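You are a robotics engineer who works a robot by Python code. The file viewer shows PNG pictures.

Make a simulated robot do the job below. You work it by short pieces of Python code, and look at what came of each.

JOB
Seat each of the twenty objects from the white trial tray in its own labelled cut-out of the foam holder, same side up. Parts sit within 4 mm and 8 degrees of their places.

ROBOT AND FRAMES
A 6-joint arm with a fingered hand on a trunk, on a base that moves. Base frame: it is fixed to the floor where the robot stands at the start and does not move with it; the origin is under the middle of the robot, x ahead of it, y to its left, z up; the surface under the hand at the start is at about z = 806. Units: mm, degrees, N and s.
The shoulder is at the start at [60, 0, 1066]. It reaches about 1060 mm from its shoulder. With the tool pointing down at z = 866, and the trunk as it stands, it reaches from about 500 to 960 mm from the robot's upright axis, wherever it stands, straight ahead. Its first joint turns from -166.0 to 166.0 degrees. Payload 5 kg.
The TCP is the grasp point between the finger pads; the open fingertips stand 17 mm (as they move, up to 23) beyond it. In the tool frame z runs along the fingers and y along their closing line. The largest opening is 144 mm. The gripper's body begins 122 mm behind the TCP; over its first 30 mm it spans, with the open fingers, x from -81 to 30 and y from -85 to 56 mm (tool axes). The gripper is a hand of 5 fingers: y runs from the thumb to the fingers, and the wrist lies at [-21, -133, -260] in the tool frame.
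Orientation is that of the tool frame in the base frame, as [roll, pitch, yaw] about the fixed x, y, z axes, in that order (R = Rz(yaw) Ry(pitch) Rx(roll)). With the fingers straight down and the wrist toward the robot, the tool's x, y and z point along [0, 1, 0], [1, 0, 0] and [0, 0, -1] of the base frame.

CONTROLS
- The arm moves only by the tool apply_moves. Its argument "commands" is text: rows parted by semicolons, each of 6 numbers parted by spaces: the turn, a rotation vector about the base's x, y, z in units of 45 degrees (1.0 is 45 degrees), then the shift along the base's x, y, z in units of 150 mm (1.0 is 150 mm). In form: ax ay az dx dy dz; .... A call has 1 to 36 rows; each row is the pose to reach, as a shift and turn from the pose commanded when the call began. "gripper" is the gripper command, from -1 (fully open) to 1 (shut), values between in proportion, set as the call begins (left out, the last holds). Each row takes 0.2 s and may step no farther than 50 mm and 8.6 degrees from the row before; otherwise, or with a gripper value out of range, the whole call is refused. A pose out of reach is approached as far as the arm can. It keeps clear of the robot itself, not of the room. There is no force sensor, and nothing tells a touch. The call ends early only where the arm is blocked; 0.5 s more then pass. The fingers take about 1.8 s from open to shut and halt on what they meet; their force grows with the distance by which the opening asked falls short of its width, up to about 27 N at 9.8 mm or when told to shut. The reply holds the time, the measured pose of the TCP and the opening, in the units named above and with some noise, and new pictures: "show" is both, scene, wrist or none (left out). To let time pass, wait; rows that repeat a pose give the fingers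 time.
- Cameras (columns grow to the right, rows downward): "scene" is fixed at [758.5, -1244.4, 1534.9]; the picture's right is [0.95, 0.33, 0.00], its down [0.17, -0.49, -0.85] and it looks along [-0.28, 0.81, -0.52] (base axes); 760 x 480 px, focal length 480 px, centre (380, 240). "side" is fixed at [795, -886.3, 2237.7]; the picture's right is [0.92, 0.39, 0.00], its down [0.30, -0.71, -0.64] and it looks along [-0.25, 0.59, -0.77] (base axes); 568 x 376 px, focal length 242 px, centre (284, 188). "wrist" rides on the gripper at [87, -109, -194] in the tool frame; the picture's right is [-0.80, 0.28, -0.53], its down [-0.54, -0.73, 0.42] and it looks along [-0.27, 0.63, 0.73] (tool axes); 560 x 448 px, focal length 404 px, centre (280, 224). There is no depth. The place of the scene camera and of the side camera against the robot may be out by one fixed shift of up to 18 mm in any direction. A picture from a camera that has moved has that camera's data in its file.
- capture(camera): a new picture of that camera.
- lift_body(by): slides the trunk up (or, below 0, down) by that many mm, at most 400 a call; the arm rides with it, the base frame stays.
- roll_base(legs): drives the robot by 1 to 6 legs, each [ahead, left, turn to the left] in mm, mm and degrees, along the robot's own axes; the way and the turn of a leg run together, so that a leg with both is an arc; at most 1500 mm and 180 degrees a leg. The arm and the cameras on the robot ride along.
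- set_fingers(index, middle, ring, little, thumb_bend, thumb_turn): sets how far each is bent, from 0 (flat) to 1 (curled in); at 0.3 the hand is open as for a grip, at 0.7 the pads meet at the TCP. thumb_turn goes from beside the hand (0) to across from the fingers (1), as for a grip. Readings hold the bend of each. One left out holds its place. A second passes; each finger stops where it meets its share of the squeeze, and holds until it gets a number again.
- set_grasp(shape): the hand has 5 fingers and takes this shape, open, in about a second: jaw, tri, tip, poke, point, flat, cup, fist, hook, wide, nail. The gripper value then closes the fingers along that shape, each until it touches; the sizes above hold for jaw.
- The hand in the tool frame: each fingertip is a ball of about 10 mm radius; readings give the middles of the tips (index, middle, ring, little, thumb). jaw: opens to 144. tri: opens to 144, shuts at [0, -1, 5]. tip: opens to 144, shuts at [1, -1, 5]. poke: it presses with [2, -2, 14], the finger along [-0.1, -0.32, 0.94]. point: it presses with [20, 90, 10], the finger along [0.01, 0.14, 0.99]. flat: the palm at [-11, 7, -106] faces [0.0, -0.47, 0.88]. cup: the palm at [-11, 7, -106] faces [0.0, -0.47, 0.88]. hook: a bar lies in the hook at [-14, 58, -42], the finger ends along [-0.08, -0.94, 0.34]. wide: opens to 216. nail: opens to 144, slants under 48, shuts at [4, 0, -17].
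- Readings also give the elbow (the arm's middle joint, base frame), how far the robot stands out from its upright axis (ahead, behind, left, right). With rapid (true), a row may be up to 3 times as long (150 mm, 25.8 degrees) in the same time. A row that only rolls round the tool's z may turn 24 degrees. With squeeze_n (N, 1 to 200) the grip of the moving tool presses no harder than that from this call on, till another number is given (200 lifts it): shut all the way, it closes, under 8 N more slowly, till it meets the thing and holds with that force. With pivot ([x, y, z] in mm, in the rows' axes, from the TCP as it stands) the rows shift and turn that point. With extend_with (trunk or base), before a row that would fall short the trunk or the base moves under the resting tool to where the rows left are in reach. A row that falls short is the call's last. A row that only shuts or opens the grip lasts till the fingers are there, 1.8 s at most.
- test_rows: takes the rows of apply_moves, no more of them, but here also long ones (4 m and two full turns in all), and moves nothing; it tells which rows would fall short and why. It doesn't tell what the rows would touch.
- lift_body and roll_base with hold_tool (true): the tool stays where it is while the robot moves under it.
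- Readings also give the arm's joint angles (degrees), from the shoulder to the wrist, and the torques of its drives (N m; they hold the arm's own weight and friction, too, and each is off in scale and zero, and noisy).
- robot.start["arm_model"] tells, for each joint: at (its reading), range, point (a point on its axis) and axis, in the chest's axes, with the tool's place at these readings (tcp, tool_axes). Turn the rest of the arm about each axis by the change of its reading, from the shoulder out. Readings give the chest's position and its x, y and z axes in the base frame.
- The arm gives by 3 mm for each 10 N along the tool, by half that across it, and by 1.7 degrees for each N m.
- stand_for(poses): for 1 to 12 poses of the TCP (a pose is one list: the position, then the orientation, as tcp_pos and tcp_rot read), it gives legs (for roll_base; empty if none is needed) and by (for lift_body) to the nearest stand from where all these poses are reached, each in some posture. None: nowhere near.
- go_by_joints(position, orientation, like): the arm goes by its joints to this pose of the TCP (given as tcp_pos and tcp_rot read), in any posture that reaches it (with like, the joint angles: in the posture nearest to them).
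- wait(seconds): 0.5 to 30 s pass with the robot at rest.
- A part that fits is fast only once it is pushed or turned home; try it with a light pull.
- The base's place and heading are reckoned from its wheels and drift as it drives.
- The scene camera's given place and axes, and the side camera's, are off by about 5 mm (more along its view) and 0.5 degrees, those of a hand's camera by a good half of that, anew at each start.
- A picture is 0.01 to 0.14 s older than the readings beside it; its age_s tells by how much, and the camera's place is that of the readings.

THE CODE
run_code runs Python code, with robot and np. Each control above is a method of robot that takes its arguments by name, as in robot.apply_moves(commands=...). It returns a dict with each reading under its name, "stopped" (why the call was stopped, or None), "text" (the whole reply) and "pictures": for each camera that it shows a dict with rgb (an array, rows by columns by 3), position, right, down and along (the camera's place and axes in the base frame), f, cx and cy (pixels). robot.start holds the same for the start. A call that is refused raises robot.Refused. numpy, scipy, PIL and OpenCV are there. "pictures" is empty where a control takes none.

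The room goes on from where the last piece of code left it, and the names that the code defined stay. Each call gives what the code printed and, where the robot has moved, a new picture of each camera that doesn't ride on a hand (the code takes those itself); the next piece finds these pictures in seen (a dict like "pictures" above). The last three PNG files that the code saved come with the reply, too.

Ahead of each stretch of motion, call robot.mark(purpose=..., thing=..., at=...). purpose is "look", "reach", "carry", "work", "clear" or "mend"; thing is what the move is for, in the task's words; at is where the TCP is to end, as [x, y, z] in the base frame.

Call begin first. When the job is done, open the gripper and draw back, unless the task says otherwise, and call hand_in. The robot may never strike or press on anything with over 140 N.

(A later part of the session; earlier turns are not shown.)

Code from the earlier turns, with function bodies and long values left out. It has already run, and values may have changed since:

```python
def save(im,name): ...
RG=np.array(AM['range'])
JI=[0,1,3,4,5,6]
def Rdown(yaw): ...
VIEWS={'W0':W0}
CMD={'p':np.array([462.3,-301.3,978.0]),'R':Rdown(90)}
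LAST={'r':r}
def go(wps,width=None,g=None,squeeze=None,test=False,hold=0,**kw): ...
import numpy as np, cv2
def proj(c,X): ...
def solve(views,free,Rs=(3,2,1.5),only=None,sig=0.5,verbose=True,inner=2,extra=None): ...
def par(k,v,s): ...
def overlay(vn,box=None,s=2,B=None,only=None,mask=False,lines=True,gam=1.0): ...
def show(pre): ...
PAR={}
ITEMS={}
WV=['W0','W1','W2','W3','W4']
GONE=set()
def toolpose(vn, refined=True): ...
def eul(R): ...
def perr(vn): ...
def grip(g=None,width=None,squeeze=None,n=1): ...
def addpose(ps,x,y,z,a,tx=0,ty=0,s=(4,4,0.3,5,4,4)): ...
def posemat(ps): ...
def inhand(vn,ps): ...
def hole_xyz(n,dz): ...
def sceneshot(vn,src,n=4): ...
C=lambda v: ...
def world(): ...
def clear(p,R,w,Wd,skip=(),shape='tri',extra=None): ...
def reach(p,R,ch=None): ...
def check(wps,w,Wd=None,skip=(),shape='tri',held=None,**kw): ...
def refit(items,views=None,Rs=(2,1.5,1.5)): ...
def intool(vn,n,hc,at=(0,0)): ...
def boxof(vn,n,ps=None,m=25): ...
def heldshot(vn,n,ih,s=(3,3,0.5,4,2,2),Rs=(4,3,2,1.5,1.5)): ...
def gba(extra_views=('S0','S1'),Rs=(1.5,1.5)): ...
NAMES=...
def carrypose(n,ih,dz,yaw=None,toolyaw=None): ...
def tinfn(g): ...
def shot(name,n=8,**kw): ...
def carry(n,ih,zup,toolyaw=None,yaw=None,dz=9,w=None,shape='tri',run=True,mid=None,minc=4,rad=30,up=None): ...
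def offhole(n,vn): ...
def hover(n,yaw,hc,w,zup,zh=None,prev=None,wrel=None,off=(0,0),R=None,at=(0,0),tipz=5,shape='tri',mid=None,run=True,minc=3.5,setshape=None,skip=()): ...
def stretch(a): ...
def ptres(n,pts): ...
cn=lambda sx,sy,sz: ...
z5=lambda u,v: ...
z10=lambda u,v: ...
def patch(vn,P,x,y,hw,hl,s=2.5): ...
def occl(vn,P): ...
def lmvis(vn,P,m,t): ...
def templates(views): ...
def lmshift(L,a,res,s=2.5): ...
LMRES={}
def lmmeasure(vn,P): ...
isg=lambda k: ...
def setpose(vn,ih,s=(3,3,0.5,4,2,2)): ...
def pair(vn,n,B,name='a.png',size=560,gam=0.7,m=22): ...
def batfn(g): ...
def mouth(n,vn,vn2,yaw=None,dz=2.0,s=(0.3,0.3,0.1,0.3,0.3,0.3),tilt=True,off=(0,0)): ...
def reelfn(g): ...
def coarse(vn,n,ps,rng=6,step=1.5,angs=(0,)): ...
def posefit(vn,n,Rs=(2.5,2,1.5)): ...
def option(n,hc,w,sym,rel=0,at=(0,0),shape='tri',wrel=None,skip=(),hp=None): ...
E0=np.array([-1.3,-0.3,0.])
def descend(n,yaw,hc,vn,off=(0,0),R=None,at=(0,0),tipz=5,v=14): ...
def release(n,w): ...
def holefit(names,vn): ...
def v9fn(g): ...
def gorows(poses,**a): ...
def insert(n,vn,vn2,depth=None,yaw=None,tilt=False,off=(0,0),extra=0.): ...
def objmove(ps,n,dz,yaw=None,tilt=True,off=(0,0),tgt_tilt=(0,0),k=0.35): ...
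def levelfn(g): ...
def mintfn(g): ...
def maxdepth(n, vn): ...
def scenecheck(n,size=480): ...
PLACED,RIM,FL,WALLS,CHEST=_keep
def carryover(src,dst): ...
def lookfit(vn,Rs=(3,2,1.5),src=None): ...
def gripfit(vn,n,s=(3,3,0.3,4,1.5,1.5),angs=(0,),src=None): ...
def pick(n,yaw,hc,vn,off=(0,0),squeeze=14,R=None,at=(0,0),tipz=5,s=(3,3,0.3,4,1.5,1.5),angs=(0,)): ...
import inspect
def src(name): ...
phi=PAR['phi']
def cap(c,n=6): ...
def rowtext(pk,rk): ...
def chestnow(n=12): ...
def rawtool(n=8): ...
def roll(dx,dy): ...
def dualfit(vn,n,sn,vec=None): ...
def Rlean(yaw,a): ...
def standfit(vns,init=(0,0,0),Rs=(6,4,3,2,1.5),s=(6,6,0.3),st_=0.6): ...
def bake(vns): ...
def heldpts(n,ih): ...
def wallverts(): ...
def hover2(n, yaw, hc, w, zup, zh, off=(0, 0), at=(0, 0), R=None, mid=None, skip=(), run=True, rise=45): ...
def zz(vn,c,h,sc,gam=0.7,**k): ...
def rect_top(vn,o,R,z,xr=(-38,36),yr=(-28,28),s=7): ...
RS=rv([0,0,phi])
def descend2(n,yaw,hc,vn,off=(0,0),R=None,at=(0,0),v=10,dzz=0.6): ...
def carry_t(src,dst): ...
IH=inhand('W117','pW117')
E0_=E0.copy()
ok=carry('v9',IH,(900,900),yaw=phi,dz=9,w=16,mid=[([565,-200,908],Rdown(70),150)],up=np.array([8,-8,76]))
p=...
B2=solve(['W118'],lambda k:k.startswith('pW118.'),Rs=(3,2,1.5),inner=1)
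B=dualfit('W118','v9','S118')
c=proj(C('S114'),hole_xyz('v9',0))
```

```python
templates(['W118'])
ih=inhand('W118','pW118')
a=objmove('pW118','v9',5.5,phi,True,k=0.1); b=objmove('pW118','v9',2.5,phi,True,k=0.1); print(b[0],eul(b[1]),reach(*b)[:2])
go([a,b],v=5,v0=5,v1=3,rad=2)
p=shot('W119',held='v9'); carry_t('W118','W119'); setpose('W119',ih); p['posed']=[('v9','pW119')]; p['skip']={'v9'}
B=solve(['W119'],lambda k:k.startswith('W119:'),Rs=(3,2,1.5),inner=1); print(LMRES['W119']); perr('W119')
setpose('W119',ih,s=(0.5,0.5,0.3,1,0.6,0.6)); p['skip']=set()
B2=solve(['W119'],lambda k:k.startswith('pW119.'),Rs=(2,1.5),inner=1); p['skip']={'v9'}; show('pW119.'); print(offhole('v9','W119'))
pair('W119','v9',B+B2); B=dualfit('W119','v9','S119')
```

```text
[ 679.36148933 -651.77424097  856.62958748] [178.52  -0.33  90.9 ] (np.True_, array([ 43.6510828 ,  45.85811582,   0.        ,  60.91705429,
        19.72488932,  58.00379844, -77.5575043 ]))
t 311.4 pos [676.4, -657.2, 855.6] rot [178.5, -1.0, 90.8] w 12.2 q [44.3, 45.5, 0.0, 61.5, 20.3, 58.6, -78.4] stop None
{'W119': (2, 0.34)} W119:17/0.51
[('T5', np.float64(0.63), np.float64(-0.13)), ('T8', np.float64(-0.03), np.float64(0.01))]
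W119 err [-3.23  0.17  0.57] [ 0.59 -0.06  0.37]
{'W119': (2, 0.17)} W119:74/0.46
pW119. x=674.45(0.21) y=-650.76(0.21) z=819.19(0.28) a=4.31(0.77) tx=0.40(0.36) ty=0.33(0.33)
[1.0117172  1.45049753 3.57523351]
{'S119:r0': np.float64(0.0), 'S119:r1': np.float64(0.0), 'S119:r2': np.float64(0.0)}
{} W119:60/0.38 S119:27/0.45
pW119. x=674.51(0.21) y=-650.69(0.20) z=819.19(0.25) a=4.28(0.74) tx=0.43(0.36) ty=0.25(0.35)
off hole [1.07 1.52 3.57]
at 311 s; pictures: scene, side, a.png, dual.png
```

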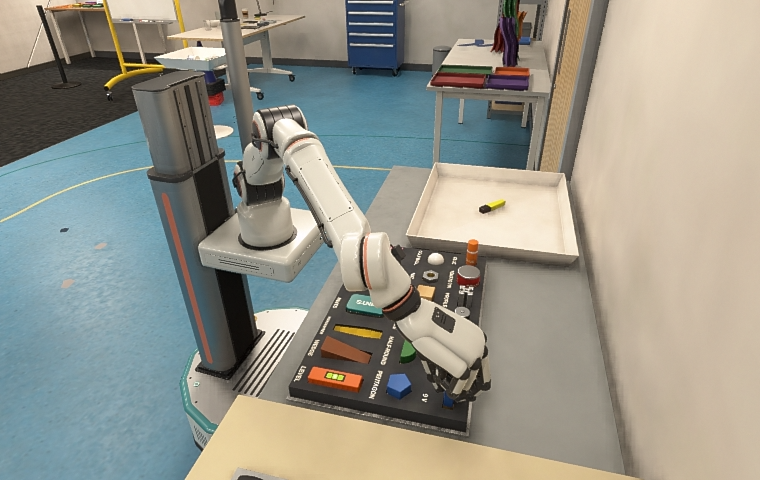

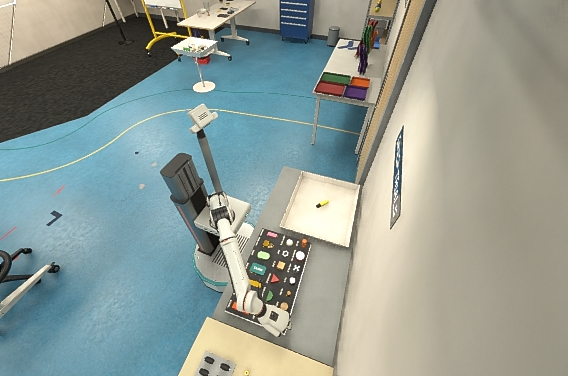

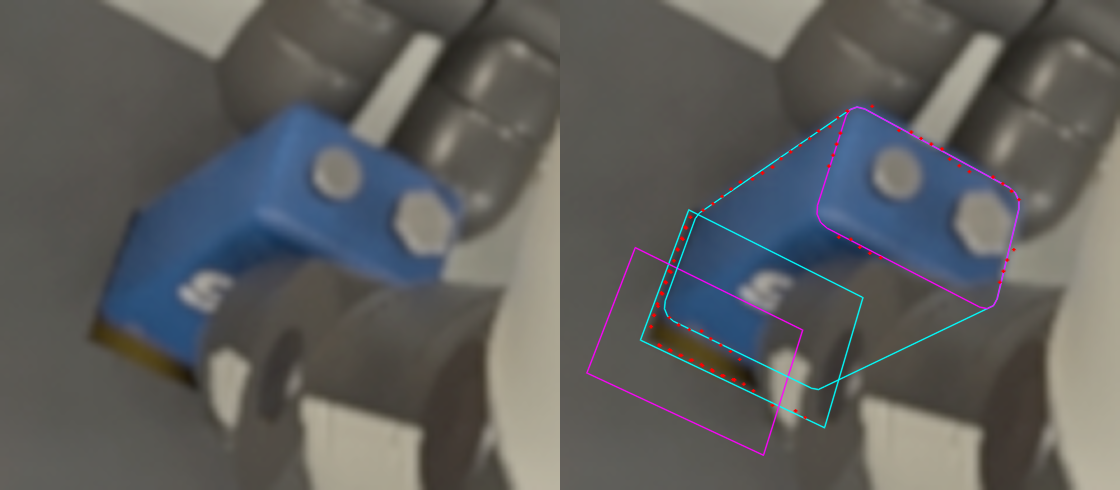

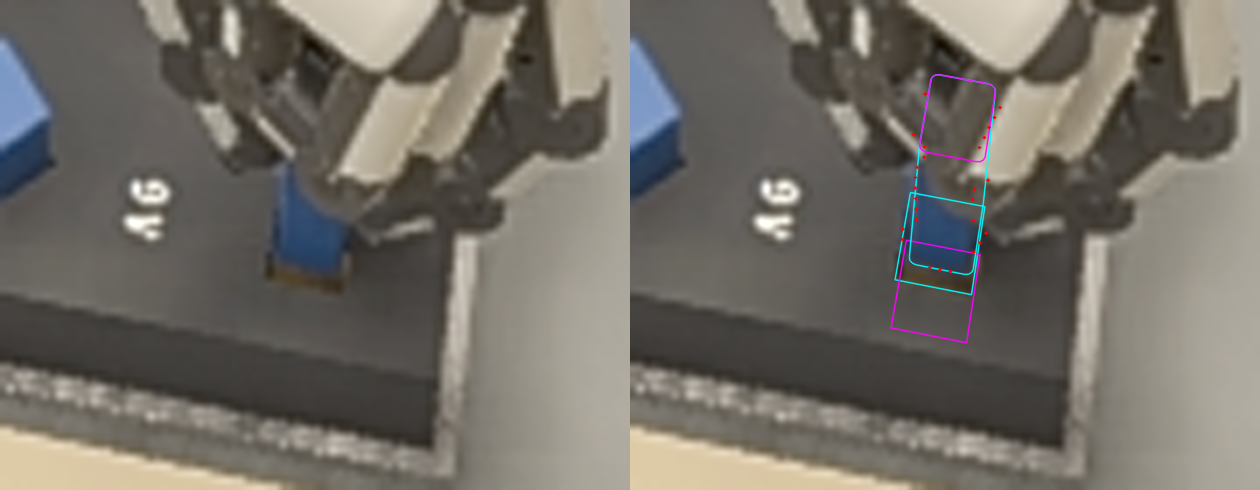

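```python
ih=inhand('W119','pW119')
b=objmove('pW119','v9',1.5,phi,False,off=(0.15,-0.35),k=0.15)
gorows([b,b][:1])
p=shot('W120',held='v9'); carry_t('W119','W120'); setpose('W120',ih); p['posed']=[('v9','pW120')]; p['skip']={'v9'}
B=solve(['W120'],lambda k:k.startswith('W120:'),Rs=(3,2,1.5),inner=1); print(LMRES['W120']); perr('W120')
setpose('W120',ih,s=(0.5,0.5,0.3,1,0.6,0.6)); print(offhole('v9','W120'))
pair('W120','v9',B); B=dualfit('W120','v9','S120')
```

```text
t 311.9 pos [676.2, -659.4, 853.4] rot [178.5, -1.0, 90.8] w 12.2 q [44.5, 45.7, 0.0, 61.5, 20.5, 58.6, -78.8] stop None
{'W120': (2, 0.06)} W120:18/0.74
[('T5', np.float64(0.09), np.float64(-0.0)), ('T8', np.float64(-0.02), np.float64(-0.01))]
W120 err [-3.39  0.13  0.75] [0.62 0.09 0.43]
[-0.41206472 -0.30657937  1.77370702]
{'S120:r0': np.float64(0.0), 'S120:r1': np.float64(0.0), 'S120:r2': np.float64(0.0)}
{} W120:54/0.27 S120:25/0.63
pW120. x=672.86(0.21) y=-652.69(0.19) z=817.45(0.26) a=4.10(0.73) tx=0.19(0.33) ty=0.46(0.36)
off hole [-0.58 -0.48  1.84]
at 312 s; pictures: scene, side, a.png, dual.png
```

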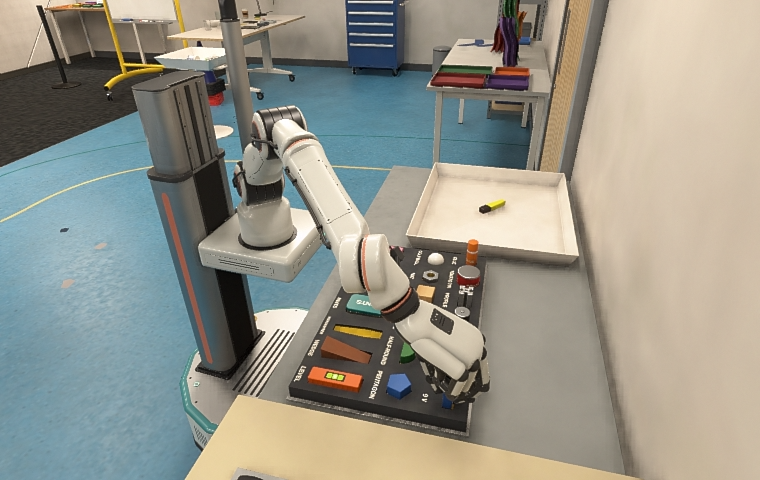

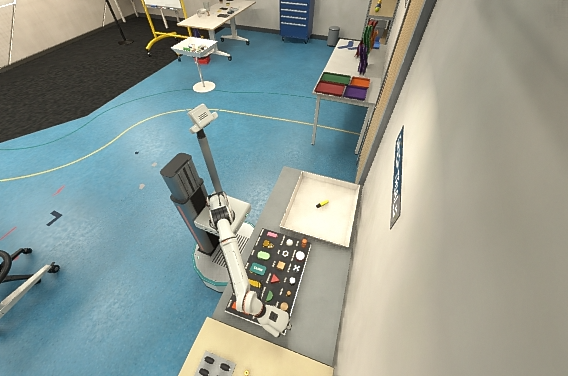

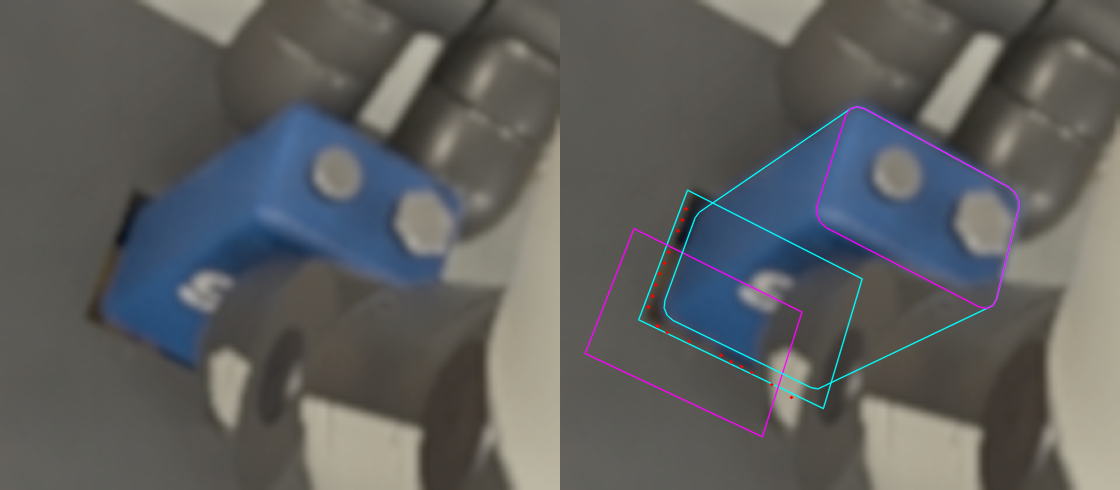

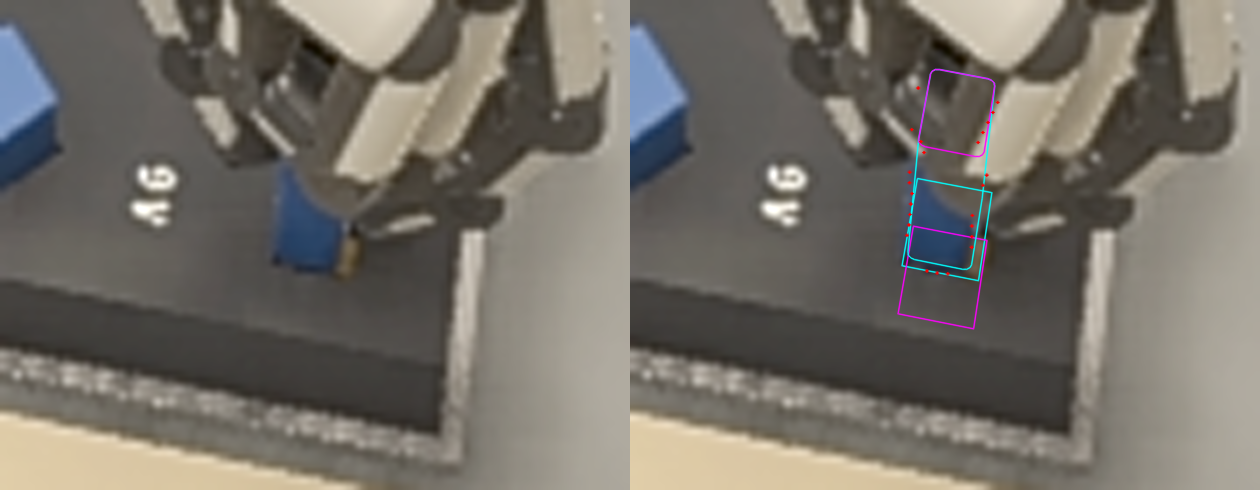

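```python
def insert2(n,vn,vn2,depth,yaw=None,off=(0,0),k=0.,tilt=False):
    ps='p'+vn; ih=inhand(vn,ps); z=posemat(ps)[0][2]-PAR['zh']; t0=LAST['r']['joint torques']
    zs=[z] if z<3 else [max(z-3,2.5),2.0]; st=1.5
    while zs[-1]>-depth+0.01: zs.append(max(zs[-1]-st,-depth)); st=min(st+1.3,6)
    r=gorows([objmove(ps,n,zz,yaw,tilt,off,k=k) for zz in zs])
    print(r['fingertips'],np.round(np.array(r['joint torques'])-t0,1))
    p=shot(vn2,held=n); carry_t(vn,vn2); p['skip']={n,'h_'+n}; p['placed']|={n}; setpose(vn2,ih); p['posed']=[(n,'p'+vn2)]
    solve([vn2],lambda k:k.startswith(vn2+':'),Rs=(2,1.5),inner=1,verbose=False); perr(vn2)
    setpose(vn2,ih); print('if unslipped, base at',np.round(offhole(n,vn2),2))
    b=boxof(vn2,n,'p'+vn2,22); s=520/max(b[2]-b[0],b[3]-b[1])
    save(np.hstack([overlay(vn,b,s,gam=0.7,lines=False),overlay(vn2,b,s,gam=0.7)]),'ins.png')
insert2('v9','W120','W121',17.5,off=(0.4,-0.2))
```

```text
t 313.4 pos [676.4, -659.6, 836.2] rot [178.6, -1.0, 90.8] w 12.3 q [44.4, 46.7, 0.0, 62.3, 22.0, 56.8, -79.6] stop None
[[13.2, 14.7, 5.4], [-11.7, 14.5, 5.2], [-34.9, -6.4, -92.8], [-51.9, -7.8, -101.2], [1.2, -17.9, 3.5]] [ 0.6  1.   0.1  0.6 -0.2 -0.1 -0. ]
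W121 err [-3.71  0.18  1.63] [ 0.59 -0.07  0.46]
if unslipped, base at [  0.18  -0.17 -16.63]
at 313 s; pictures: scene, side, ins.png
```

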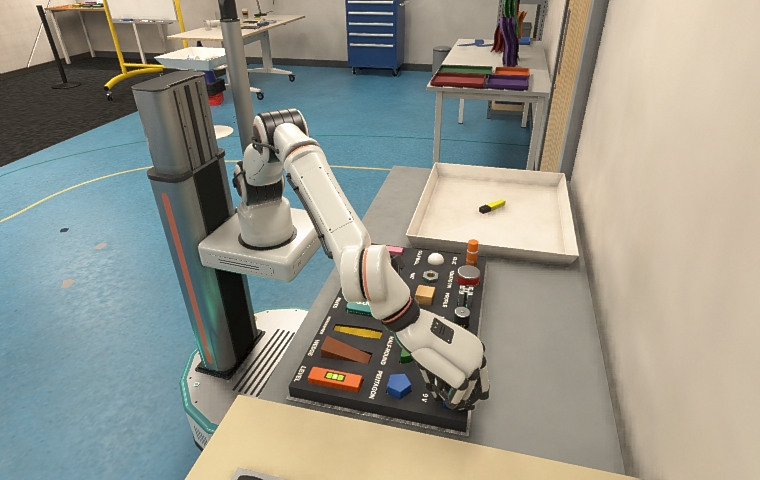

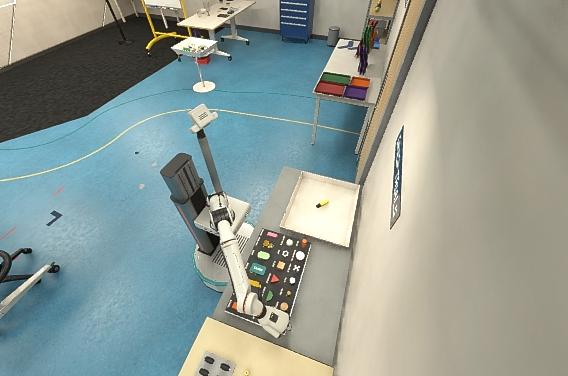

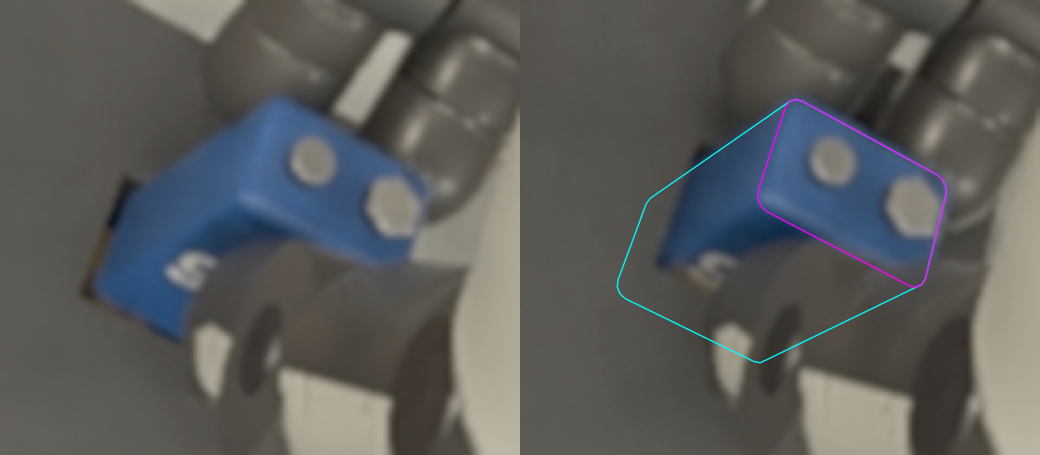

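```python
release('v9',30); scenecheck('v9')
hover('hl',53.1,11,40,(895,880),at=(3,0),mid=[([560,-200,900],Rdown(70),150)],skip=('v9',),run=False)
hover('hl',53.1,11,40,(895,880),at=(3,0),mid=[([735,-200,900],Rdown(70),150)],skip=('v9',),run=False)
hover('hl',53.1,11,40,(895,880),at=(3,0),mid=[([660,-200,925],Rdown(70),200)],skip=('v9',),run=False)
```

```text
t 314.9 pos [676.7, -659.3, 835.4] rot [178.4, -1.0, 90.6] w 28.7 q [44.4, 46.7, 0.0, 62.4, 22.1, 56.6, -79.7] stop None
[[13.2, 24.7, 6.0], [-12.5, 25.8, 6.8], [-34.9, -8.7, -82.3], [-52.1, -11.1, -91.3], [0.0, -26.2, 3.7]] [0.61, 0.62, 0.97, 0.98, 0.62, 1.0]
clearance (9.1, 'glue', 'fing', [578.0, -192.0, 898.0]) unreach []
at grasp (99, '', '') True [-43.  43.   0.  72. -62.  75.  78.] target [646.2 180.2 802.9]
clearance (16.6, 'hl', 'fing', [647.0, 180.0, 827.0]) unreach []
at grasp (99, '', '') True [-43.  43.   0.  72. -62.  75.  78.] target [646.2 180.2 802.9]
clearance (16.6, 'hl', 'fing', [647.0, 180.0, 827.0]) unreach []
at grasp (99, '', '') True [-43.  43.   0.  72. -62.  75.  78.] target [646.2 180.2 802.9]
at 315 s; pictures: scene, side, rel.png, sc.png
```

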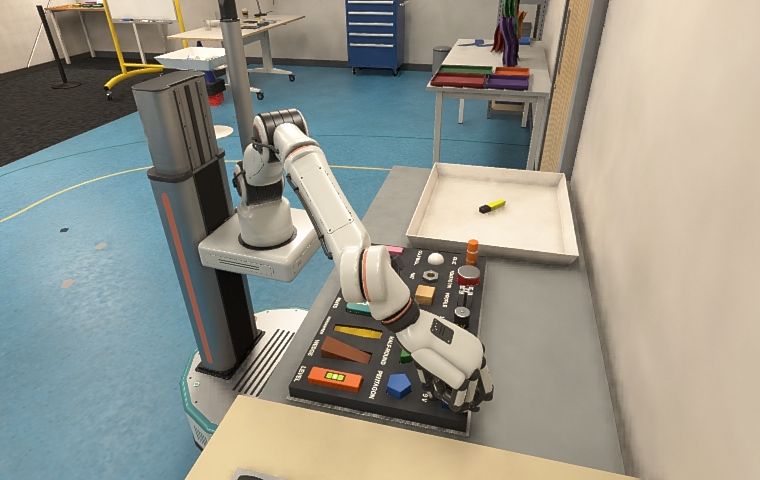

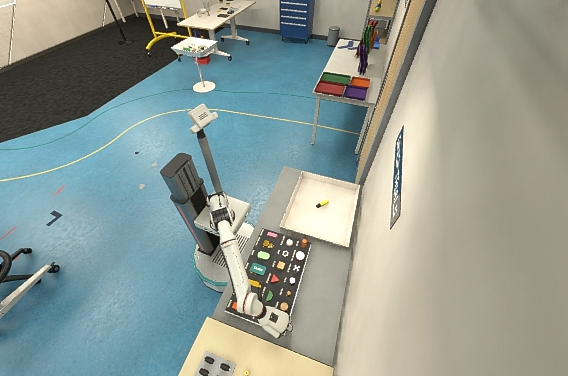

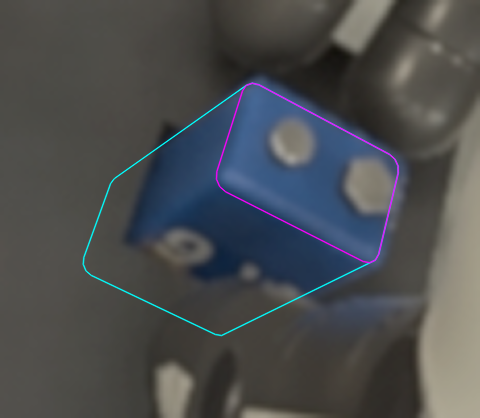

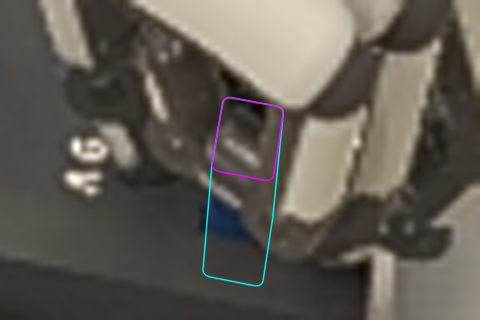

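```python
E0[:]=[-2.8,-1.2,-0.3]
ok=hover('hl',53.1,11,40,(895,870),at=(3,0),mid=[([660,-200,930],Rdown(70),200)],skip=('v9',))
E0[:]=E0_
if ok:
    p=shot('W122')
    for i in range(3): par('W122:t%d'%i,0,2.0 if i<2 else 0.8)
    B=solve(['W122'],lambda k:k.startswith('W122:'),Rs=(5,4,3,2,1.5),inner=1); perr('W122'); print({k:round(float(PAR[k]),2) for k in PAR if k.startswith('W122:')}); intool('W122','hl',11,(3,0))
    b=boxof('W122','hl',None,35); sc=700/max(b[2]-b[0],b[3]-b[1]); save(np.hstack([overlay('W122',b,sc,lines=False),overlay('W122',b,sc,B=B,gam=0.9)]),'a.png'); scenecheck('v9')
```

```text
clearance (16.9, 'hl', 'thumb', [649.0, 181.0, 827.0]) unreach []
at grasp (99, '', '') True [-43.  43.   0.  72. -62.  75.  78.] target [646.2 180.2 802.9]
t 320.6 pos [651.6, 176.8, 826.2] rot [-179.9, -0.2, 52.9] w 38.4 q [-42.6, 41.3, 0.0, 72.2, -62.3, 76.7, 75.5] stop None
[[12.0, 30.1, 6.2], [-12.5, 30.8, 6.1], [-34.5, -10.0, -78.9], [-51.4, -12.1, -88.1], [0.0, -31.6, 3.8]]
{} W122:106/0.37
W122 err [-2.76 -1.11 -2.76] [ 0.18 -0.07  0.25]
{'W122:t0': 0.28, 'W122:r0': -0.02, 'W122:t1': -0.04, 'W122:r1': 0.02, 'W122:t2': -1.36, 'W122:r2': 0.06}
hl in tool [-0.2  0.  26.1]
at 321 s; pictures: scene, side, a.png, sc.png
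```

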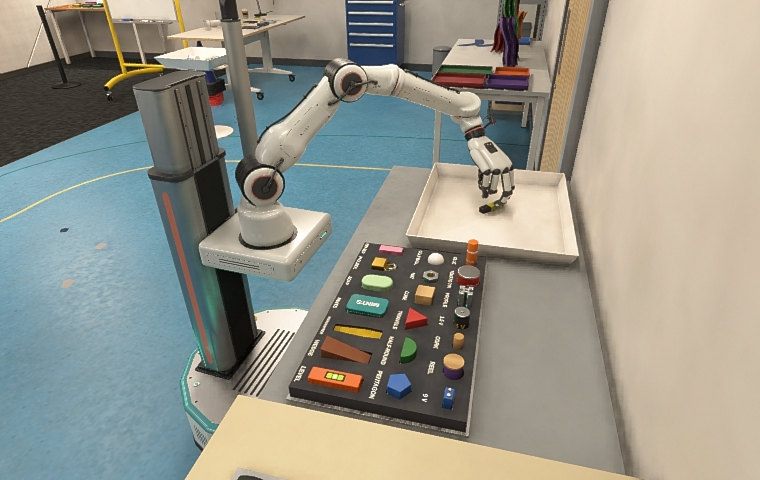

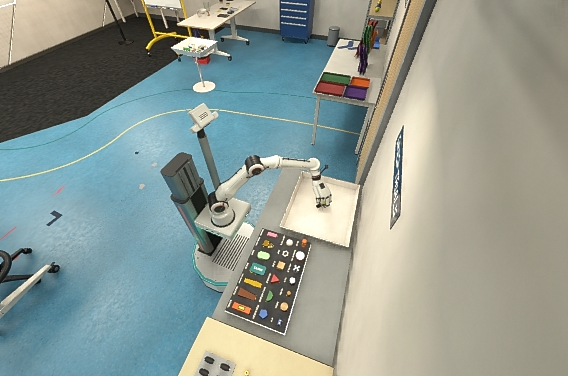

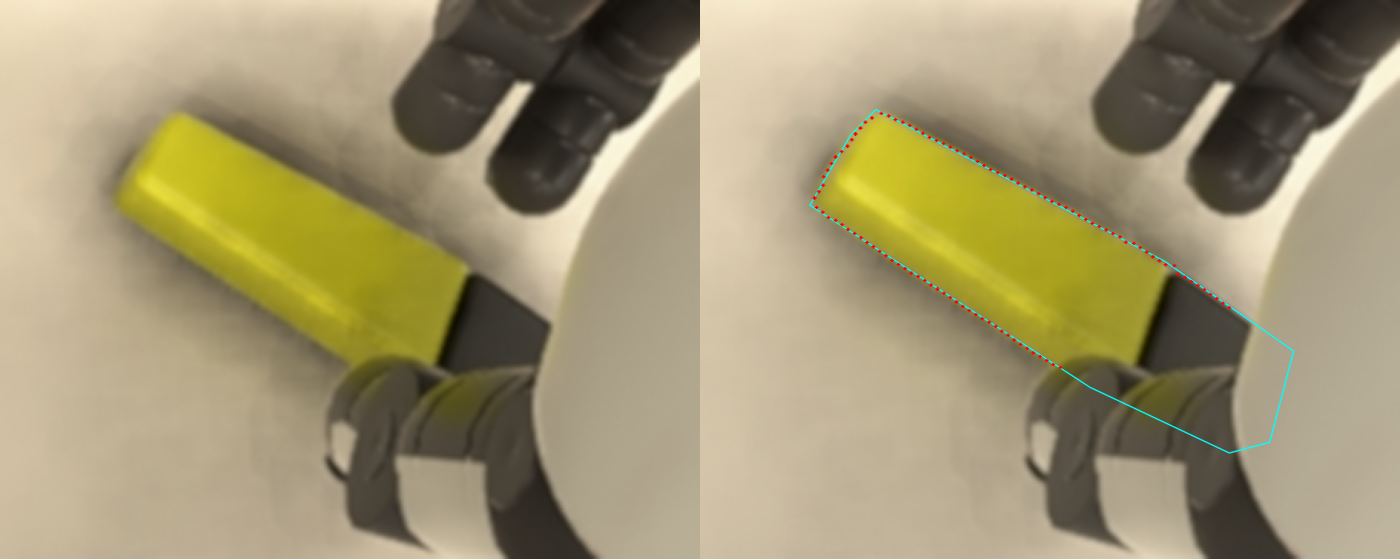

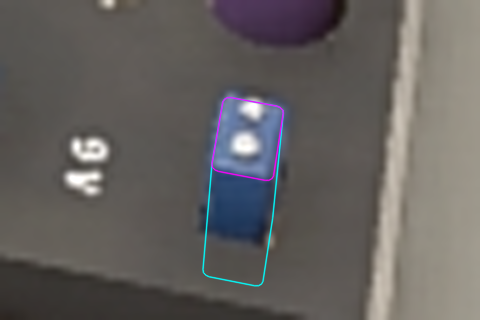

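```python
Rh=Rlean(53.1,-2.5); t0=LAST['r']['joint torques']
descend2('hl',53.1,11,'W122',(0,-0.8),Rh,(3,0),v=11,dzz=0.9)
p=shot('W123'); carry_t('W122','W123'); B=solve(['W123'],lambda k:k.startswith('W123:'),Rs=(3,2,1.5),inner=1); perr('W123'); intool('W123','hl',11,(3,0)); print(LAST['r']['fingertips'],np.round(np.array(LAST['r']['joint torques'])-t0,1))
tp,tR=toolpose('W123'); print('tips over floor',[round((tp+tR@np.array(t))[2]-PAR['zt'],1) for t in np.array(LAST['r']['fingertips'])[[0,1,4]]])
b=boxof('W123','hl',None,35); save(overlay('W123',b,700/max(b[2]-b[0],b[3]-b[1]),B=B,gam=0.9),'a.png')
```

```text
t 321.7 pos [651.4, 175.4, 804.6] rot [177.4, -0.1, 52.9] w 38.4 q [-43.5, 42.8, 0.0, 73.9, -65.4, 75.2, 80.1] stop None
{} W123:104/0.40
W123 err [-1.84 -2.72 -4.02] [-0.14 -0.08  0.26]
hl in tool [ 0.8 -2.4  2.8]
[[12.0, 30.1, 6.2], [-12.5, 30.8, 6.1], [-34.5, -10.0, -78.9], [-51.4, -12.1, -88.1], [0.0, -31.6, 3.8]] [-0.1 -0.1  0.1  0.4 -0.1  0.3 -0. ]
tips over floor [np.float64(9.1), np.float64(9.2), np.float64(8.6)]
at 322 s; pictures: scene, side, a.png
```

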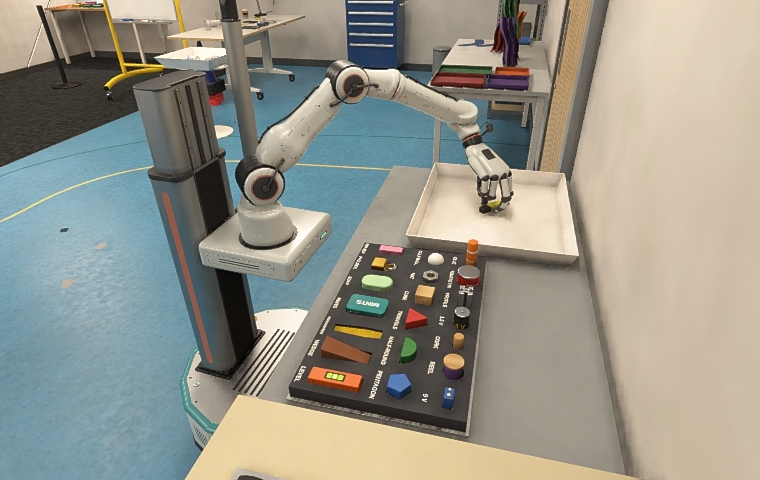

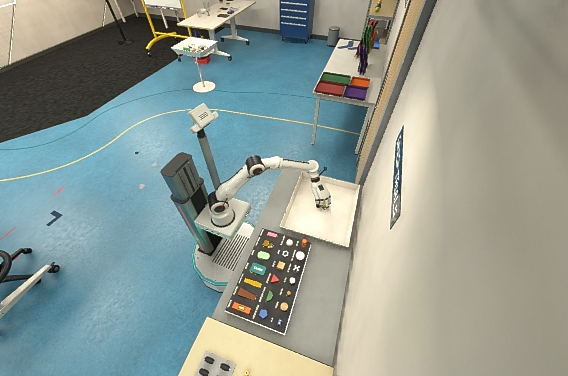

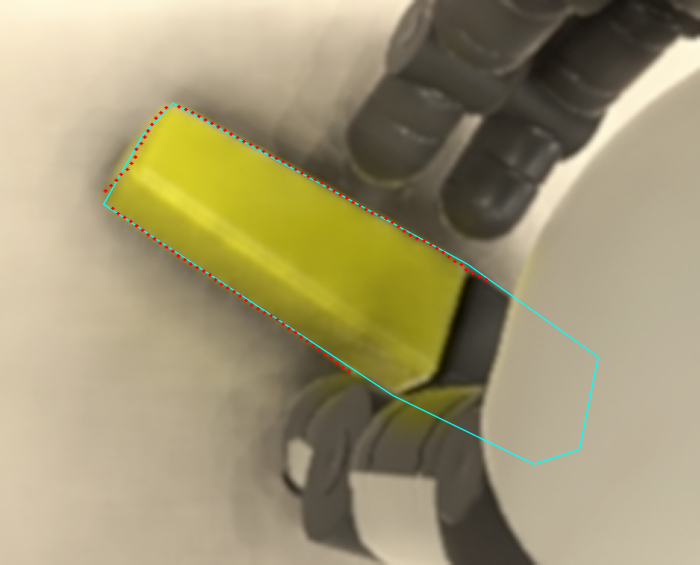

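```python
grip(g=1,squeeze=11)
for i,v in enumerate((0.3,0.3,-1.0)): par('W123:t%d'%i,v,0.8 if i<2 else 0.15)
B=solve(['W123'],lambda k:k.startswith('W123:'),Rs=(3,2,1.5),inner=1); perr('W123')
GONE.add('hl'); addpose('pW124',PAR['hl.x'],PAR['hl.y'],PAR['zt'],PAR['hl.a'],0,0,(3,3,0.2,4,1.5,0.5)); p=shot('W124',posed=[('hl','pW124')],held='hl'); carry_t('W123','W124')
print(coarse('W124','hl',(-4,-2,0,2,4)) if False else '')
B=solve(['W124'],lambda k:k.startswith('pW124.'),Rs=(5,4,3,2,1.5),inner=1); p['skip']={'hl'}; perr('W124'); show('pW124.'); IH=inhand('W124','pW124'); print('in hand',np.round(IH[0],2),eul(IH[1]))
pair('W124','hl',B); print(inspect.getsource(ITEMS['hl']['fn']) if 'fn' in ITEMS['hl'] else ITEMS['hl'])
```

```text
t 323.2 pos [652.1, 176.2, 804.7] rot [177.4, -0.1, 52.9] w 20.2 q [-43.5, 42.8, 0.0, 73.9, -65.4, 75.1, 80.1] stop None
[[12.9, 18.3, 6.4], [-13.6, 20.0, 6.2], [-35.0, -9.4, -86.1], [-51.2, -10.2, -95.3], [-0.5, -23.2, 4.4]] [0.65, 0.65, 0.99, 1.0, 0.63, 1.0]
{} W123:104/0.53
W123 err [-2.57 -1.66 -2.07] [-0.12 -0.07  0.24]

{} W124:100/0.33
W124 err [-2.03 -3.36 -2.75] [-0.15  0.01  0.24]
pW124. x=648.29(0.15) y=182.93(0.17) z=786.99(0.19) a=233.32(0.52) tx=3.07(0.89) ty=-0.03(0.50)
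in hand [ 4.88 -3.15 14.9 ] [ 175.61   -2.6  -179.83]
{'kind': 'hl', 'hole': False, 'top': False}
at 323 s; pictures: scene, side, a.png
```

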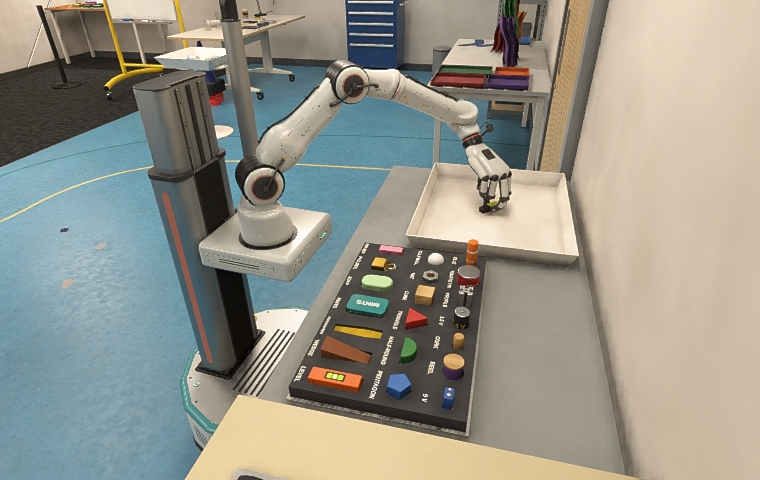

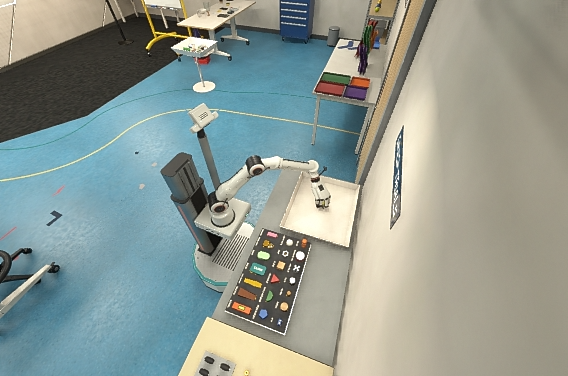

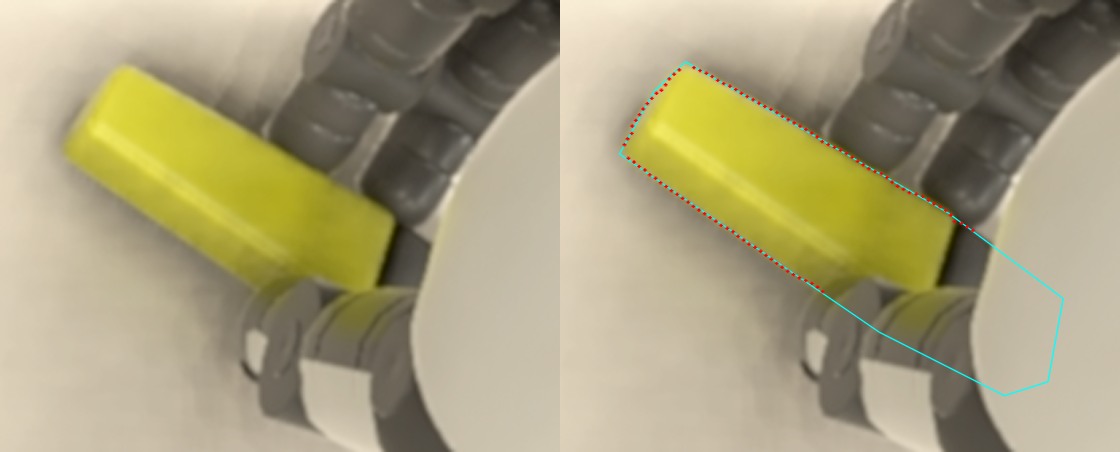

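```python
def hlfn(g):
    l,xm,rr,eb=g('l'),g('xm'),g('rr'),max(g('eb'),0.05); V=[]
    def sec(x,w,z0,z1,r):
        for sy,sz in((1,1),(-1,1),(-1,-1),(1,-1)):
            for a in np.radians([0,22.5,45,67.5,90]): V.append([x,sy*(w/2-r+r*np.cos(a)),(z0+z1)/2+sz*((z1-z0)/2-r+r*np.sin(a))])
    h=g('h')
    sec(-l/2,g('w')-2*eb,eb,h-eb,max(rr-eb,0.3)); sec(-l/2+eb,g('w'),0,h,rr); sec(xm,g('wm'),0,h,rr); sec(l/2-eb,g('w2'),0,h,rr); sec(l/2,g('w2')-2*eb,eb,h-eb,max(rr-eb,0.3))
    return {'sil':np.array(V)}
old={k:PAR[k] for k in PAR if k.startswith('hl.')}; oldit=dict(ITEMS['hl'])
ITEMS['hl']['fn']=hlfn; par('hl.rr',2.0,2); par('hl.eb',1.0,1)
for k,s_ in(('w',3),('wm',3),('w2',3),('h',2),('l',2)): par('hl.'+k,PAR['hl.'+k]+0.5,s_)
vs=[v for v in WV if 'hl' not in VIEWS[v].get('gone',()) and VIEWS[v]['position'][1]>-150]
for v in('W122','W123'):
    for i,m in enumerate((0.3,0.,-0.8)): par(v+':t%d'%i,m,0.8 if i<2 else 0.4)
B=solve(vs,lambda k:k.startswith('hl.') or k.split(':')[0] in('W122','W123'),only=['hl'],Rs=(2,1.5,1.5,1.5),inner=1,verbose=False); show('hl.'); perr('W122'); perr('W123')
print({v:round(float(np.median(np.abs(np.concatenate([b['res'] for b in B if b['v']==v])))),2) for v in vs if any(b['v']==v for b in B)})
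carry_t('W123','W124'); addpose('pW124',PAR['hl.x'],PAR['hl.y'],PAR['zt'],PAR['hl.a'],0,0,(3,3,0.2,4,0.7,0.7)); VIEWS['W124']['skip']=set()
B=solve(['W124'],lambda k:k.startswith('pW124.'),Rs=(4,3,2,1.5),inner=1); VIEWS['W124']['skip']={'hl'}; show('pW124.'); IH=inhand('W124','pW124'); print('in hand',np.round(IH[0],2),eul(IH[1]))
pair('W124','hl',B)
```

```text
hl. x=647.83(0.03) y=182.47(0.03) a=233.08(0.03) l=102.91(0.11) xm=14.86(0.46) w=16.88(0.08) wm=25.20(0.08) w2=20.62(0.09) h=15.06(0.06) rr=0.24(0.10) eb=0.92(0.10)
W122 err [-2.91 -1.12 -2.48] [ 0.17 -0.06  0.25]
W123 err [-2.73 -2.   -2.15] [-0.13 -0.07  0.24]
{'W3': 0.13, 'W4': 0.32, 'W5': 0.26, 'W6': 0.19, 'W7': 0.19, 'W11': 0.25, 'W12': 0.21, 'W13': 0.29, 'W14': 0.3, 'W18': 0.22, 'W19': 0.22, 'W20': 0.23, 'W24': 0.39, 'W27': 0.61, 'W39': 0.1, 'W40': 0.29, 'W48': 0.2, 'W49': 0.29, 'W50': 0.32, 'W71': 0.24, 'W72': 0.19, 'W73': 0.19, 'W102': 0.31, 'W103': 0.12, 'W104': 0.14, 'W115': 0.24, 'W116': 0.29, 'W117': 0.24, 'W122': 0.35, 'W123': 0.51}
{} W124:100/0.34
pW124. x=647.87(0.16) y=182.30(0.15) z=787.01(0.19) a=232.23(0.40) tx=0.99(0.59) ty=-0.07(0.68)
in hand [ 4.5  -3.18 14.78] [ 176.86   -0.91 -178.85]
at 323 s; pictures: a.png
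```

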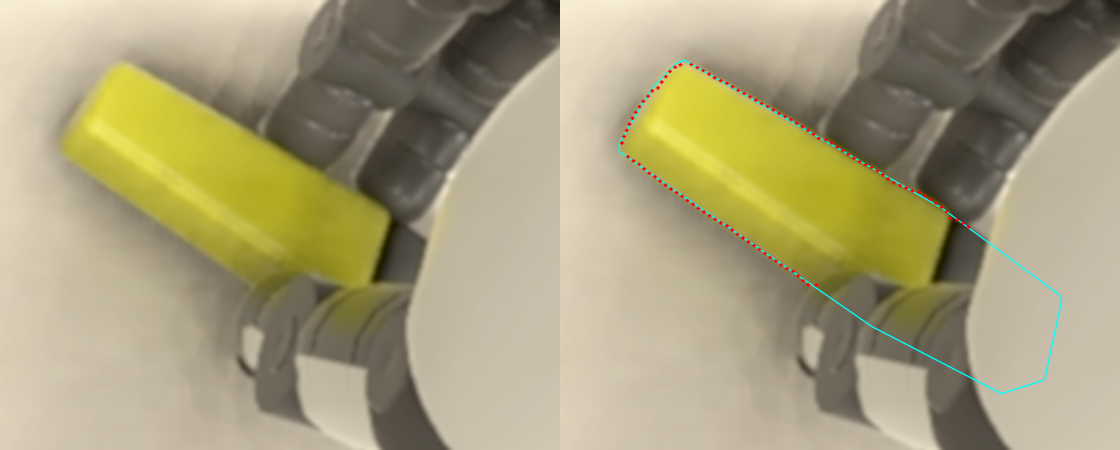

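```python
for k in('tx','ty'): par('pW124.'+k,0,0.15)
VIEWS['W124']['skip']=set(); solve(['W124'],lambda k:k.startswith('pW124.'),Rs=(2,1.5),inner=1); VIEWS['W124']['skip']={'hl'}; show('pW124.'); IH=inhand('W124','pW124')
ph,Rp=carrypose('hl',IH,7,yaw=phi); print(ph,eul(Rp))
for ch in ([-15,-465],[-30,-465],[-15,-480]):
    c=np.r_[ch,975.5]; q=reach(ph-[0,0,7],Rp,c)[1]; print(ch,np.round(q),min((q-RG[:,0])[JI].min(),(RG[:,1]-q)[JI].min()))
SH=np.r_[np.array([-16,-472])-CHEST[0][:2],0]; pre=np.r_[(ph-np.array([-3,-1,0])-SH)[:2],876]
wps=[(CMD['p']+[0,0,72],CMD['R'],35),(pre,Rp)]
print(SH,pre,check(wps,24,held=('hl',IH))); print(go(wps,test=True,v0=8,v1=8,acc=11))
Wd=world(); ex=heldpts('hl',IH); print(min(clear(pre+SH*t,Rp,24,Wd,extra=ex) for t in np.linspace(0,1,30)))
```

```text
{} W124:100/0.33
pW124. x=647.88(0.12) y=182.27(0.14) z=787.02(0.19) a=231.90(0.17) tx=0.06(0.15) ty=0.00(0.15)
[ 453.72153763 -521.50396498  837.53292257] [ 177.38    0.18 -174.28]
[-15, -465] [  24.   16.    0.  111.    7.   92. -163.] 9.130995608160276
[-30, -465] [  23.   18.    0.  109.    7.   93. -162.] 9.88384732584845
[-15, -480] [  22.   16.    0.  112.    8.   91. -161.] 10.55766785112354
clearance (29.4, 'golf', 'obj', [490.0, -178.0, 876.0]) unreach []
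[  -0.32460251 -268.19248634    0.        ] [ 457.04614015 -252.31147864  876.        ] (29.4, True)
('every row is in reach\nfingertips at the last pose, as now bent (base frame): [[443.0, -240.0, 870.0], [468.0, -235.0, 870.0], [493.0, -267.0, 961.0], [509.0, -266.0, 969.0], [459.0, -279.0, 870.0]]', 22)
(32.6, 'soap', 'thumb')
at 323 s; pictures: scene, side
```

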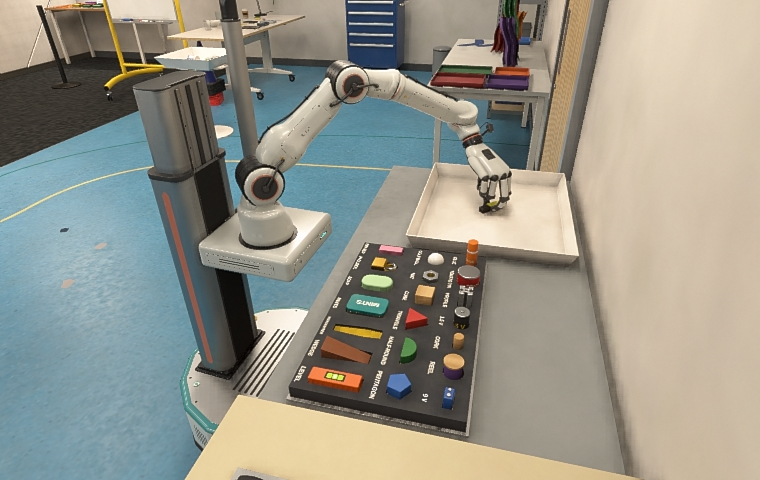

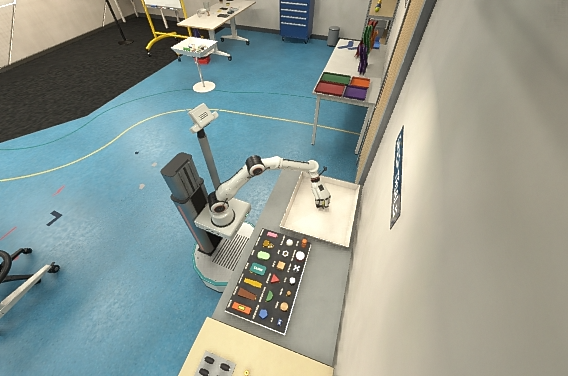

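```python
robot.mark(purpose='carry',thing=NAMES['hl'],at=(ph-[0,0,7+PAR['h_hl.dep']]).round().tolist())
r=go(wps,v0=8,v1=8,acc=11); print(r['fingertips'])
p=shot('W125',held='hl'); p['skip']={'hl'}; setpose('W125',IH); p['posed']=[('hl','pW125')]
for i in range(3): par('W125:t%d'%i,0,1.5 if i<2 else 0.6)
solve(['W125'],lambda k:k.startswith('W125:'),Rs=(3,2,1.5),inner=1); perr('W125')
setpose('W125',IH,s=(2,2,1,3,2,2)); p['skip']=set()
B=solve(['W125'],lambda k:k.startswith('pW125.'),Rs=(4,3,2,1.5),inner=1,only=['hl']); p['skip']={'hl'}; show('pW125.'); print(inhand('W125','pW125')[0],IH[0])
p['posed']+=[(n,'p9'+n) for n in('padlock','eraser','golf','nut') if 'p9'+n+'.x' in PAR]
save(overlay('W125',(0,0,560,448),1.8,B=B,gam=0.8),'a.png'); p['posed']=p['posed'][:1]
```

```text
t 329.2 pos [456.4, -256.9, 875.4] rot [177.3, -0.3, -174.4] w 17.6 q [23.5, 12.7, 0.0, 109.0, 4.0, 98.6, -161.5] stop None
[[12.9, 18.3, 6.4], [-11.5, 20.2, 6.2], [-34.9, -6.8, -92.9], [-53.0, -7.9, -100.6], [-0.5, -23.4, 4.6]]
{'W125': (4, 0.03)} W125:0/0.00
W125 err [-4.67 -1.82 -0.54] [0.11 0.36 0.25]
{} W125:100/0.61
pW125. x=447.22(0.29) y=-260.58(0.40) z=864.22(0.65) a=8.05(0.74) tx=-3.64(1.71) ty=4.45(1.21)
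[ 5.77485367 -6.41702271 10.95920994] [ 4.48117709 -3.14578564 14.77592128]
at 329 s; pictures: scene, side, a.png
```

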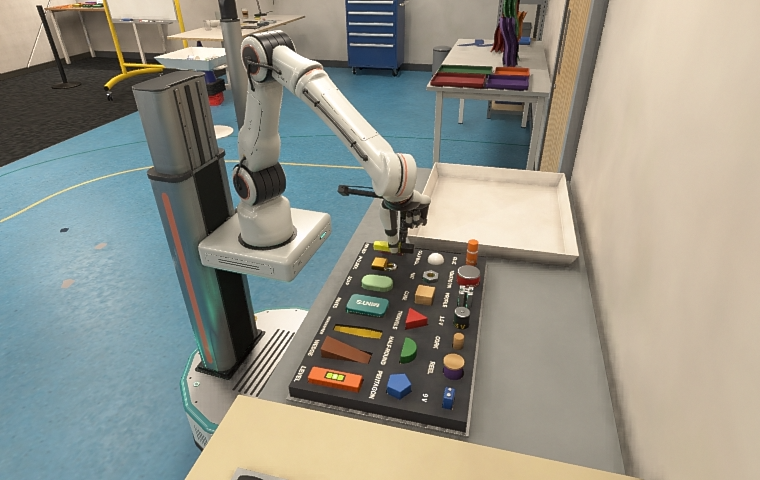

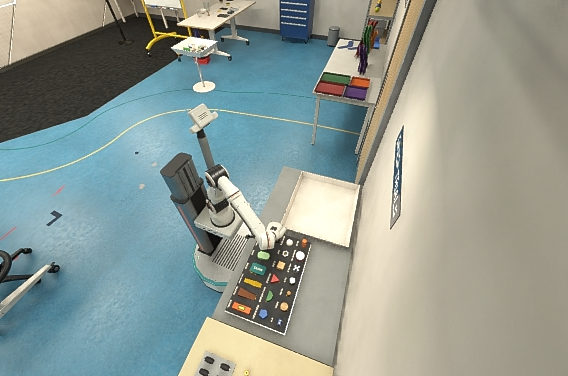

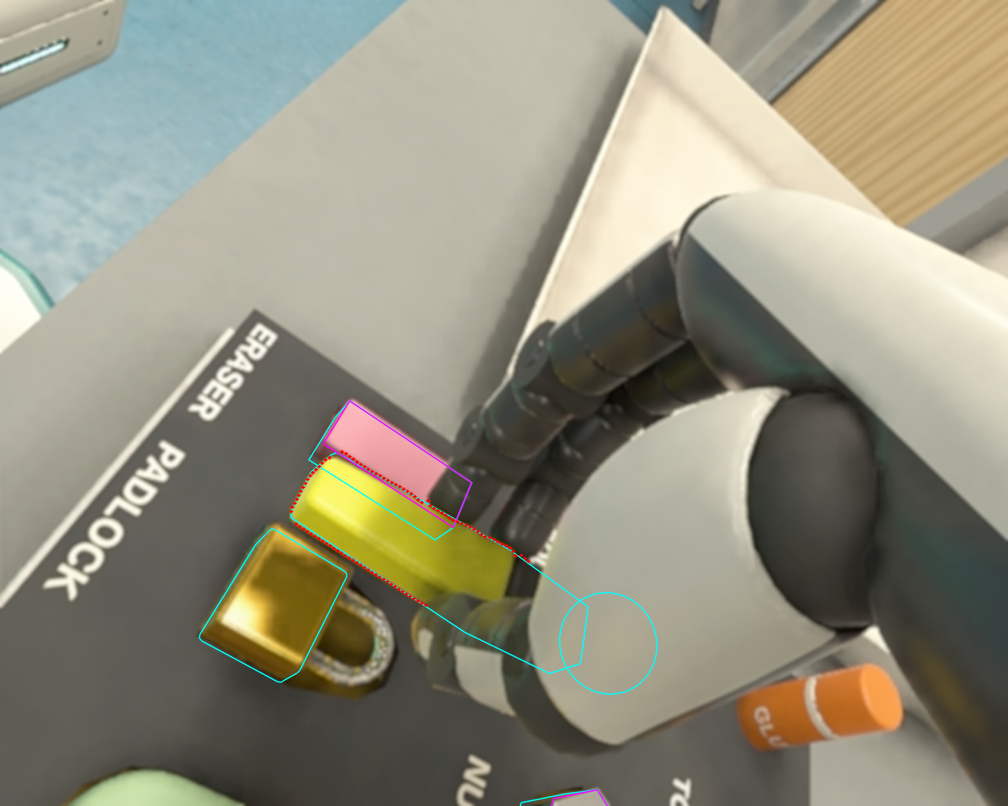

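```python
ITEMS['hl']['vec']=[0,1,-1]; p=VIEWS['W125']
setpose('W125',IH,s=(2,2,1,3,2,2)); p['skip']=set()
B=solve(['W125'],lambda k:k.startswith('pW125.'),Rs=(4,3,2,1.5),inner=1,only=['hl']); p['skip']={'hl'}; show('pW125.'); print(inhand('W125','pW125')[0],IH[0])
pair('W125','hl',B)
oS=hole_xyz('padlock',-PAR['h_padlock.dep']); h=PAR['padlock.h']-0.6
save(np.vstack([np.hstack([rect_top('W125',oS,RS,h,s=9),rect_top('W125',hole_xyz('padlock',0),RS,0,s=9)]),np.hstack([rect_top('W114',oS,RS,h,s=9),rect_top('W111',hole_xyz('padlock',0),RS,0,s=9)])]),'b.png')
p=sceneshot('S125','W125',n=12); p['placed']=set(PLACED); c=proj(C('S125'),posemat('pW125')[0]); bb=(c[0]-35,c[1]-20,c[0]+35,c[1]+32)
save(np.hstack([overlay('S125',bb,10,gam=0.7,lines=False),overlay('S125',bb,10,gam=0.7)]),'dual.png')
```

```text
{} W125:97/0.19
pW125. x=448.11(0.21) y=-258.26(0.35) z=860.72(0.67) a=7.52(0.59) tx=-1.23(1.48) ty=1.47(1.08)
[ 4.63455915 -4.36773327 14.56452062] [ 4.48117709 -3.14578564 14.77592128]
at 329 s; pictures: a.png, b.png, dual.png
```

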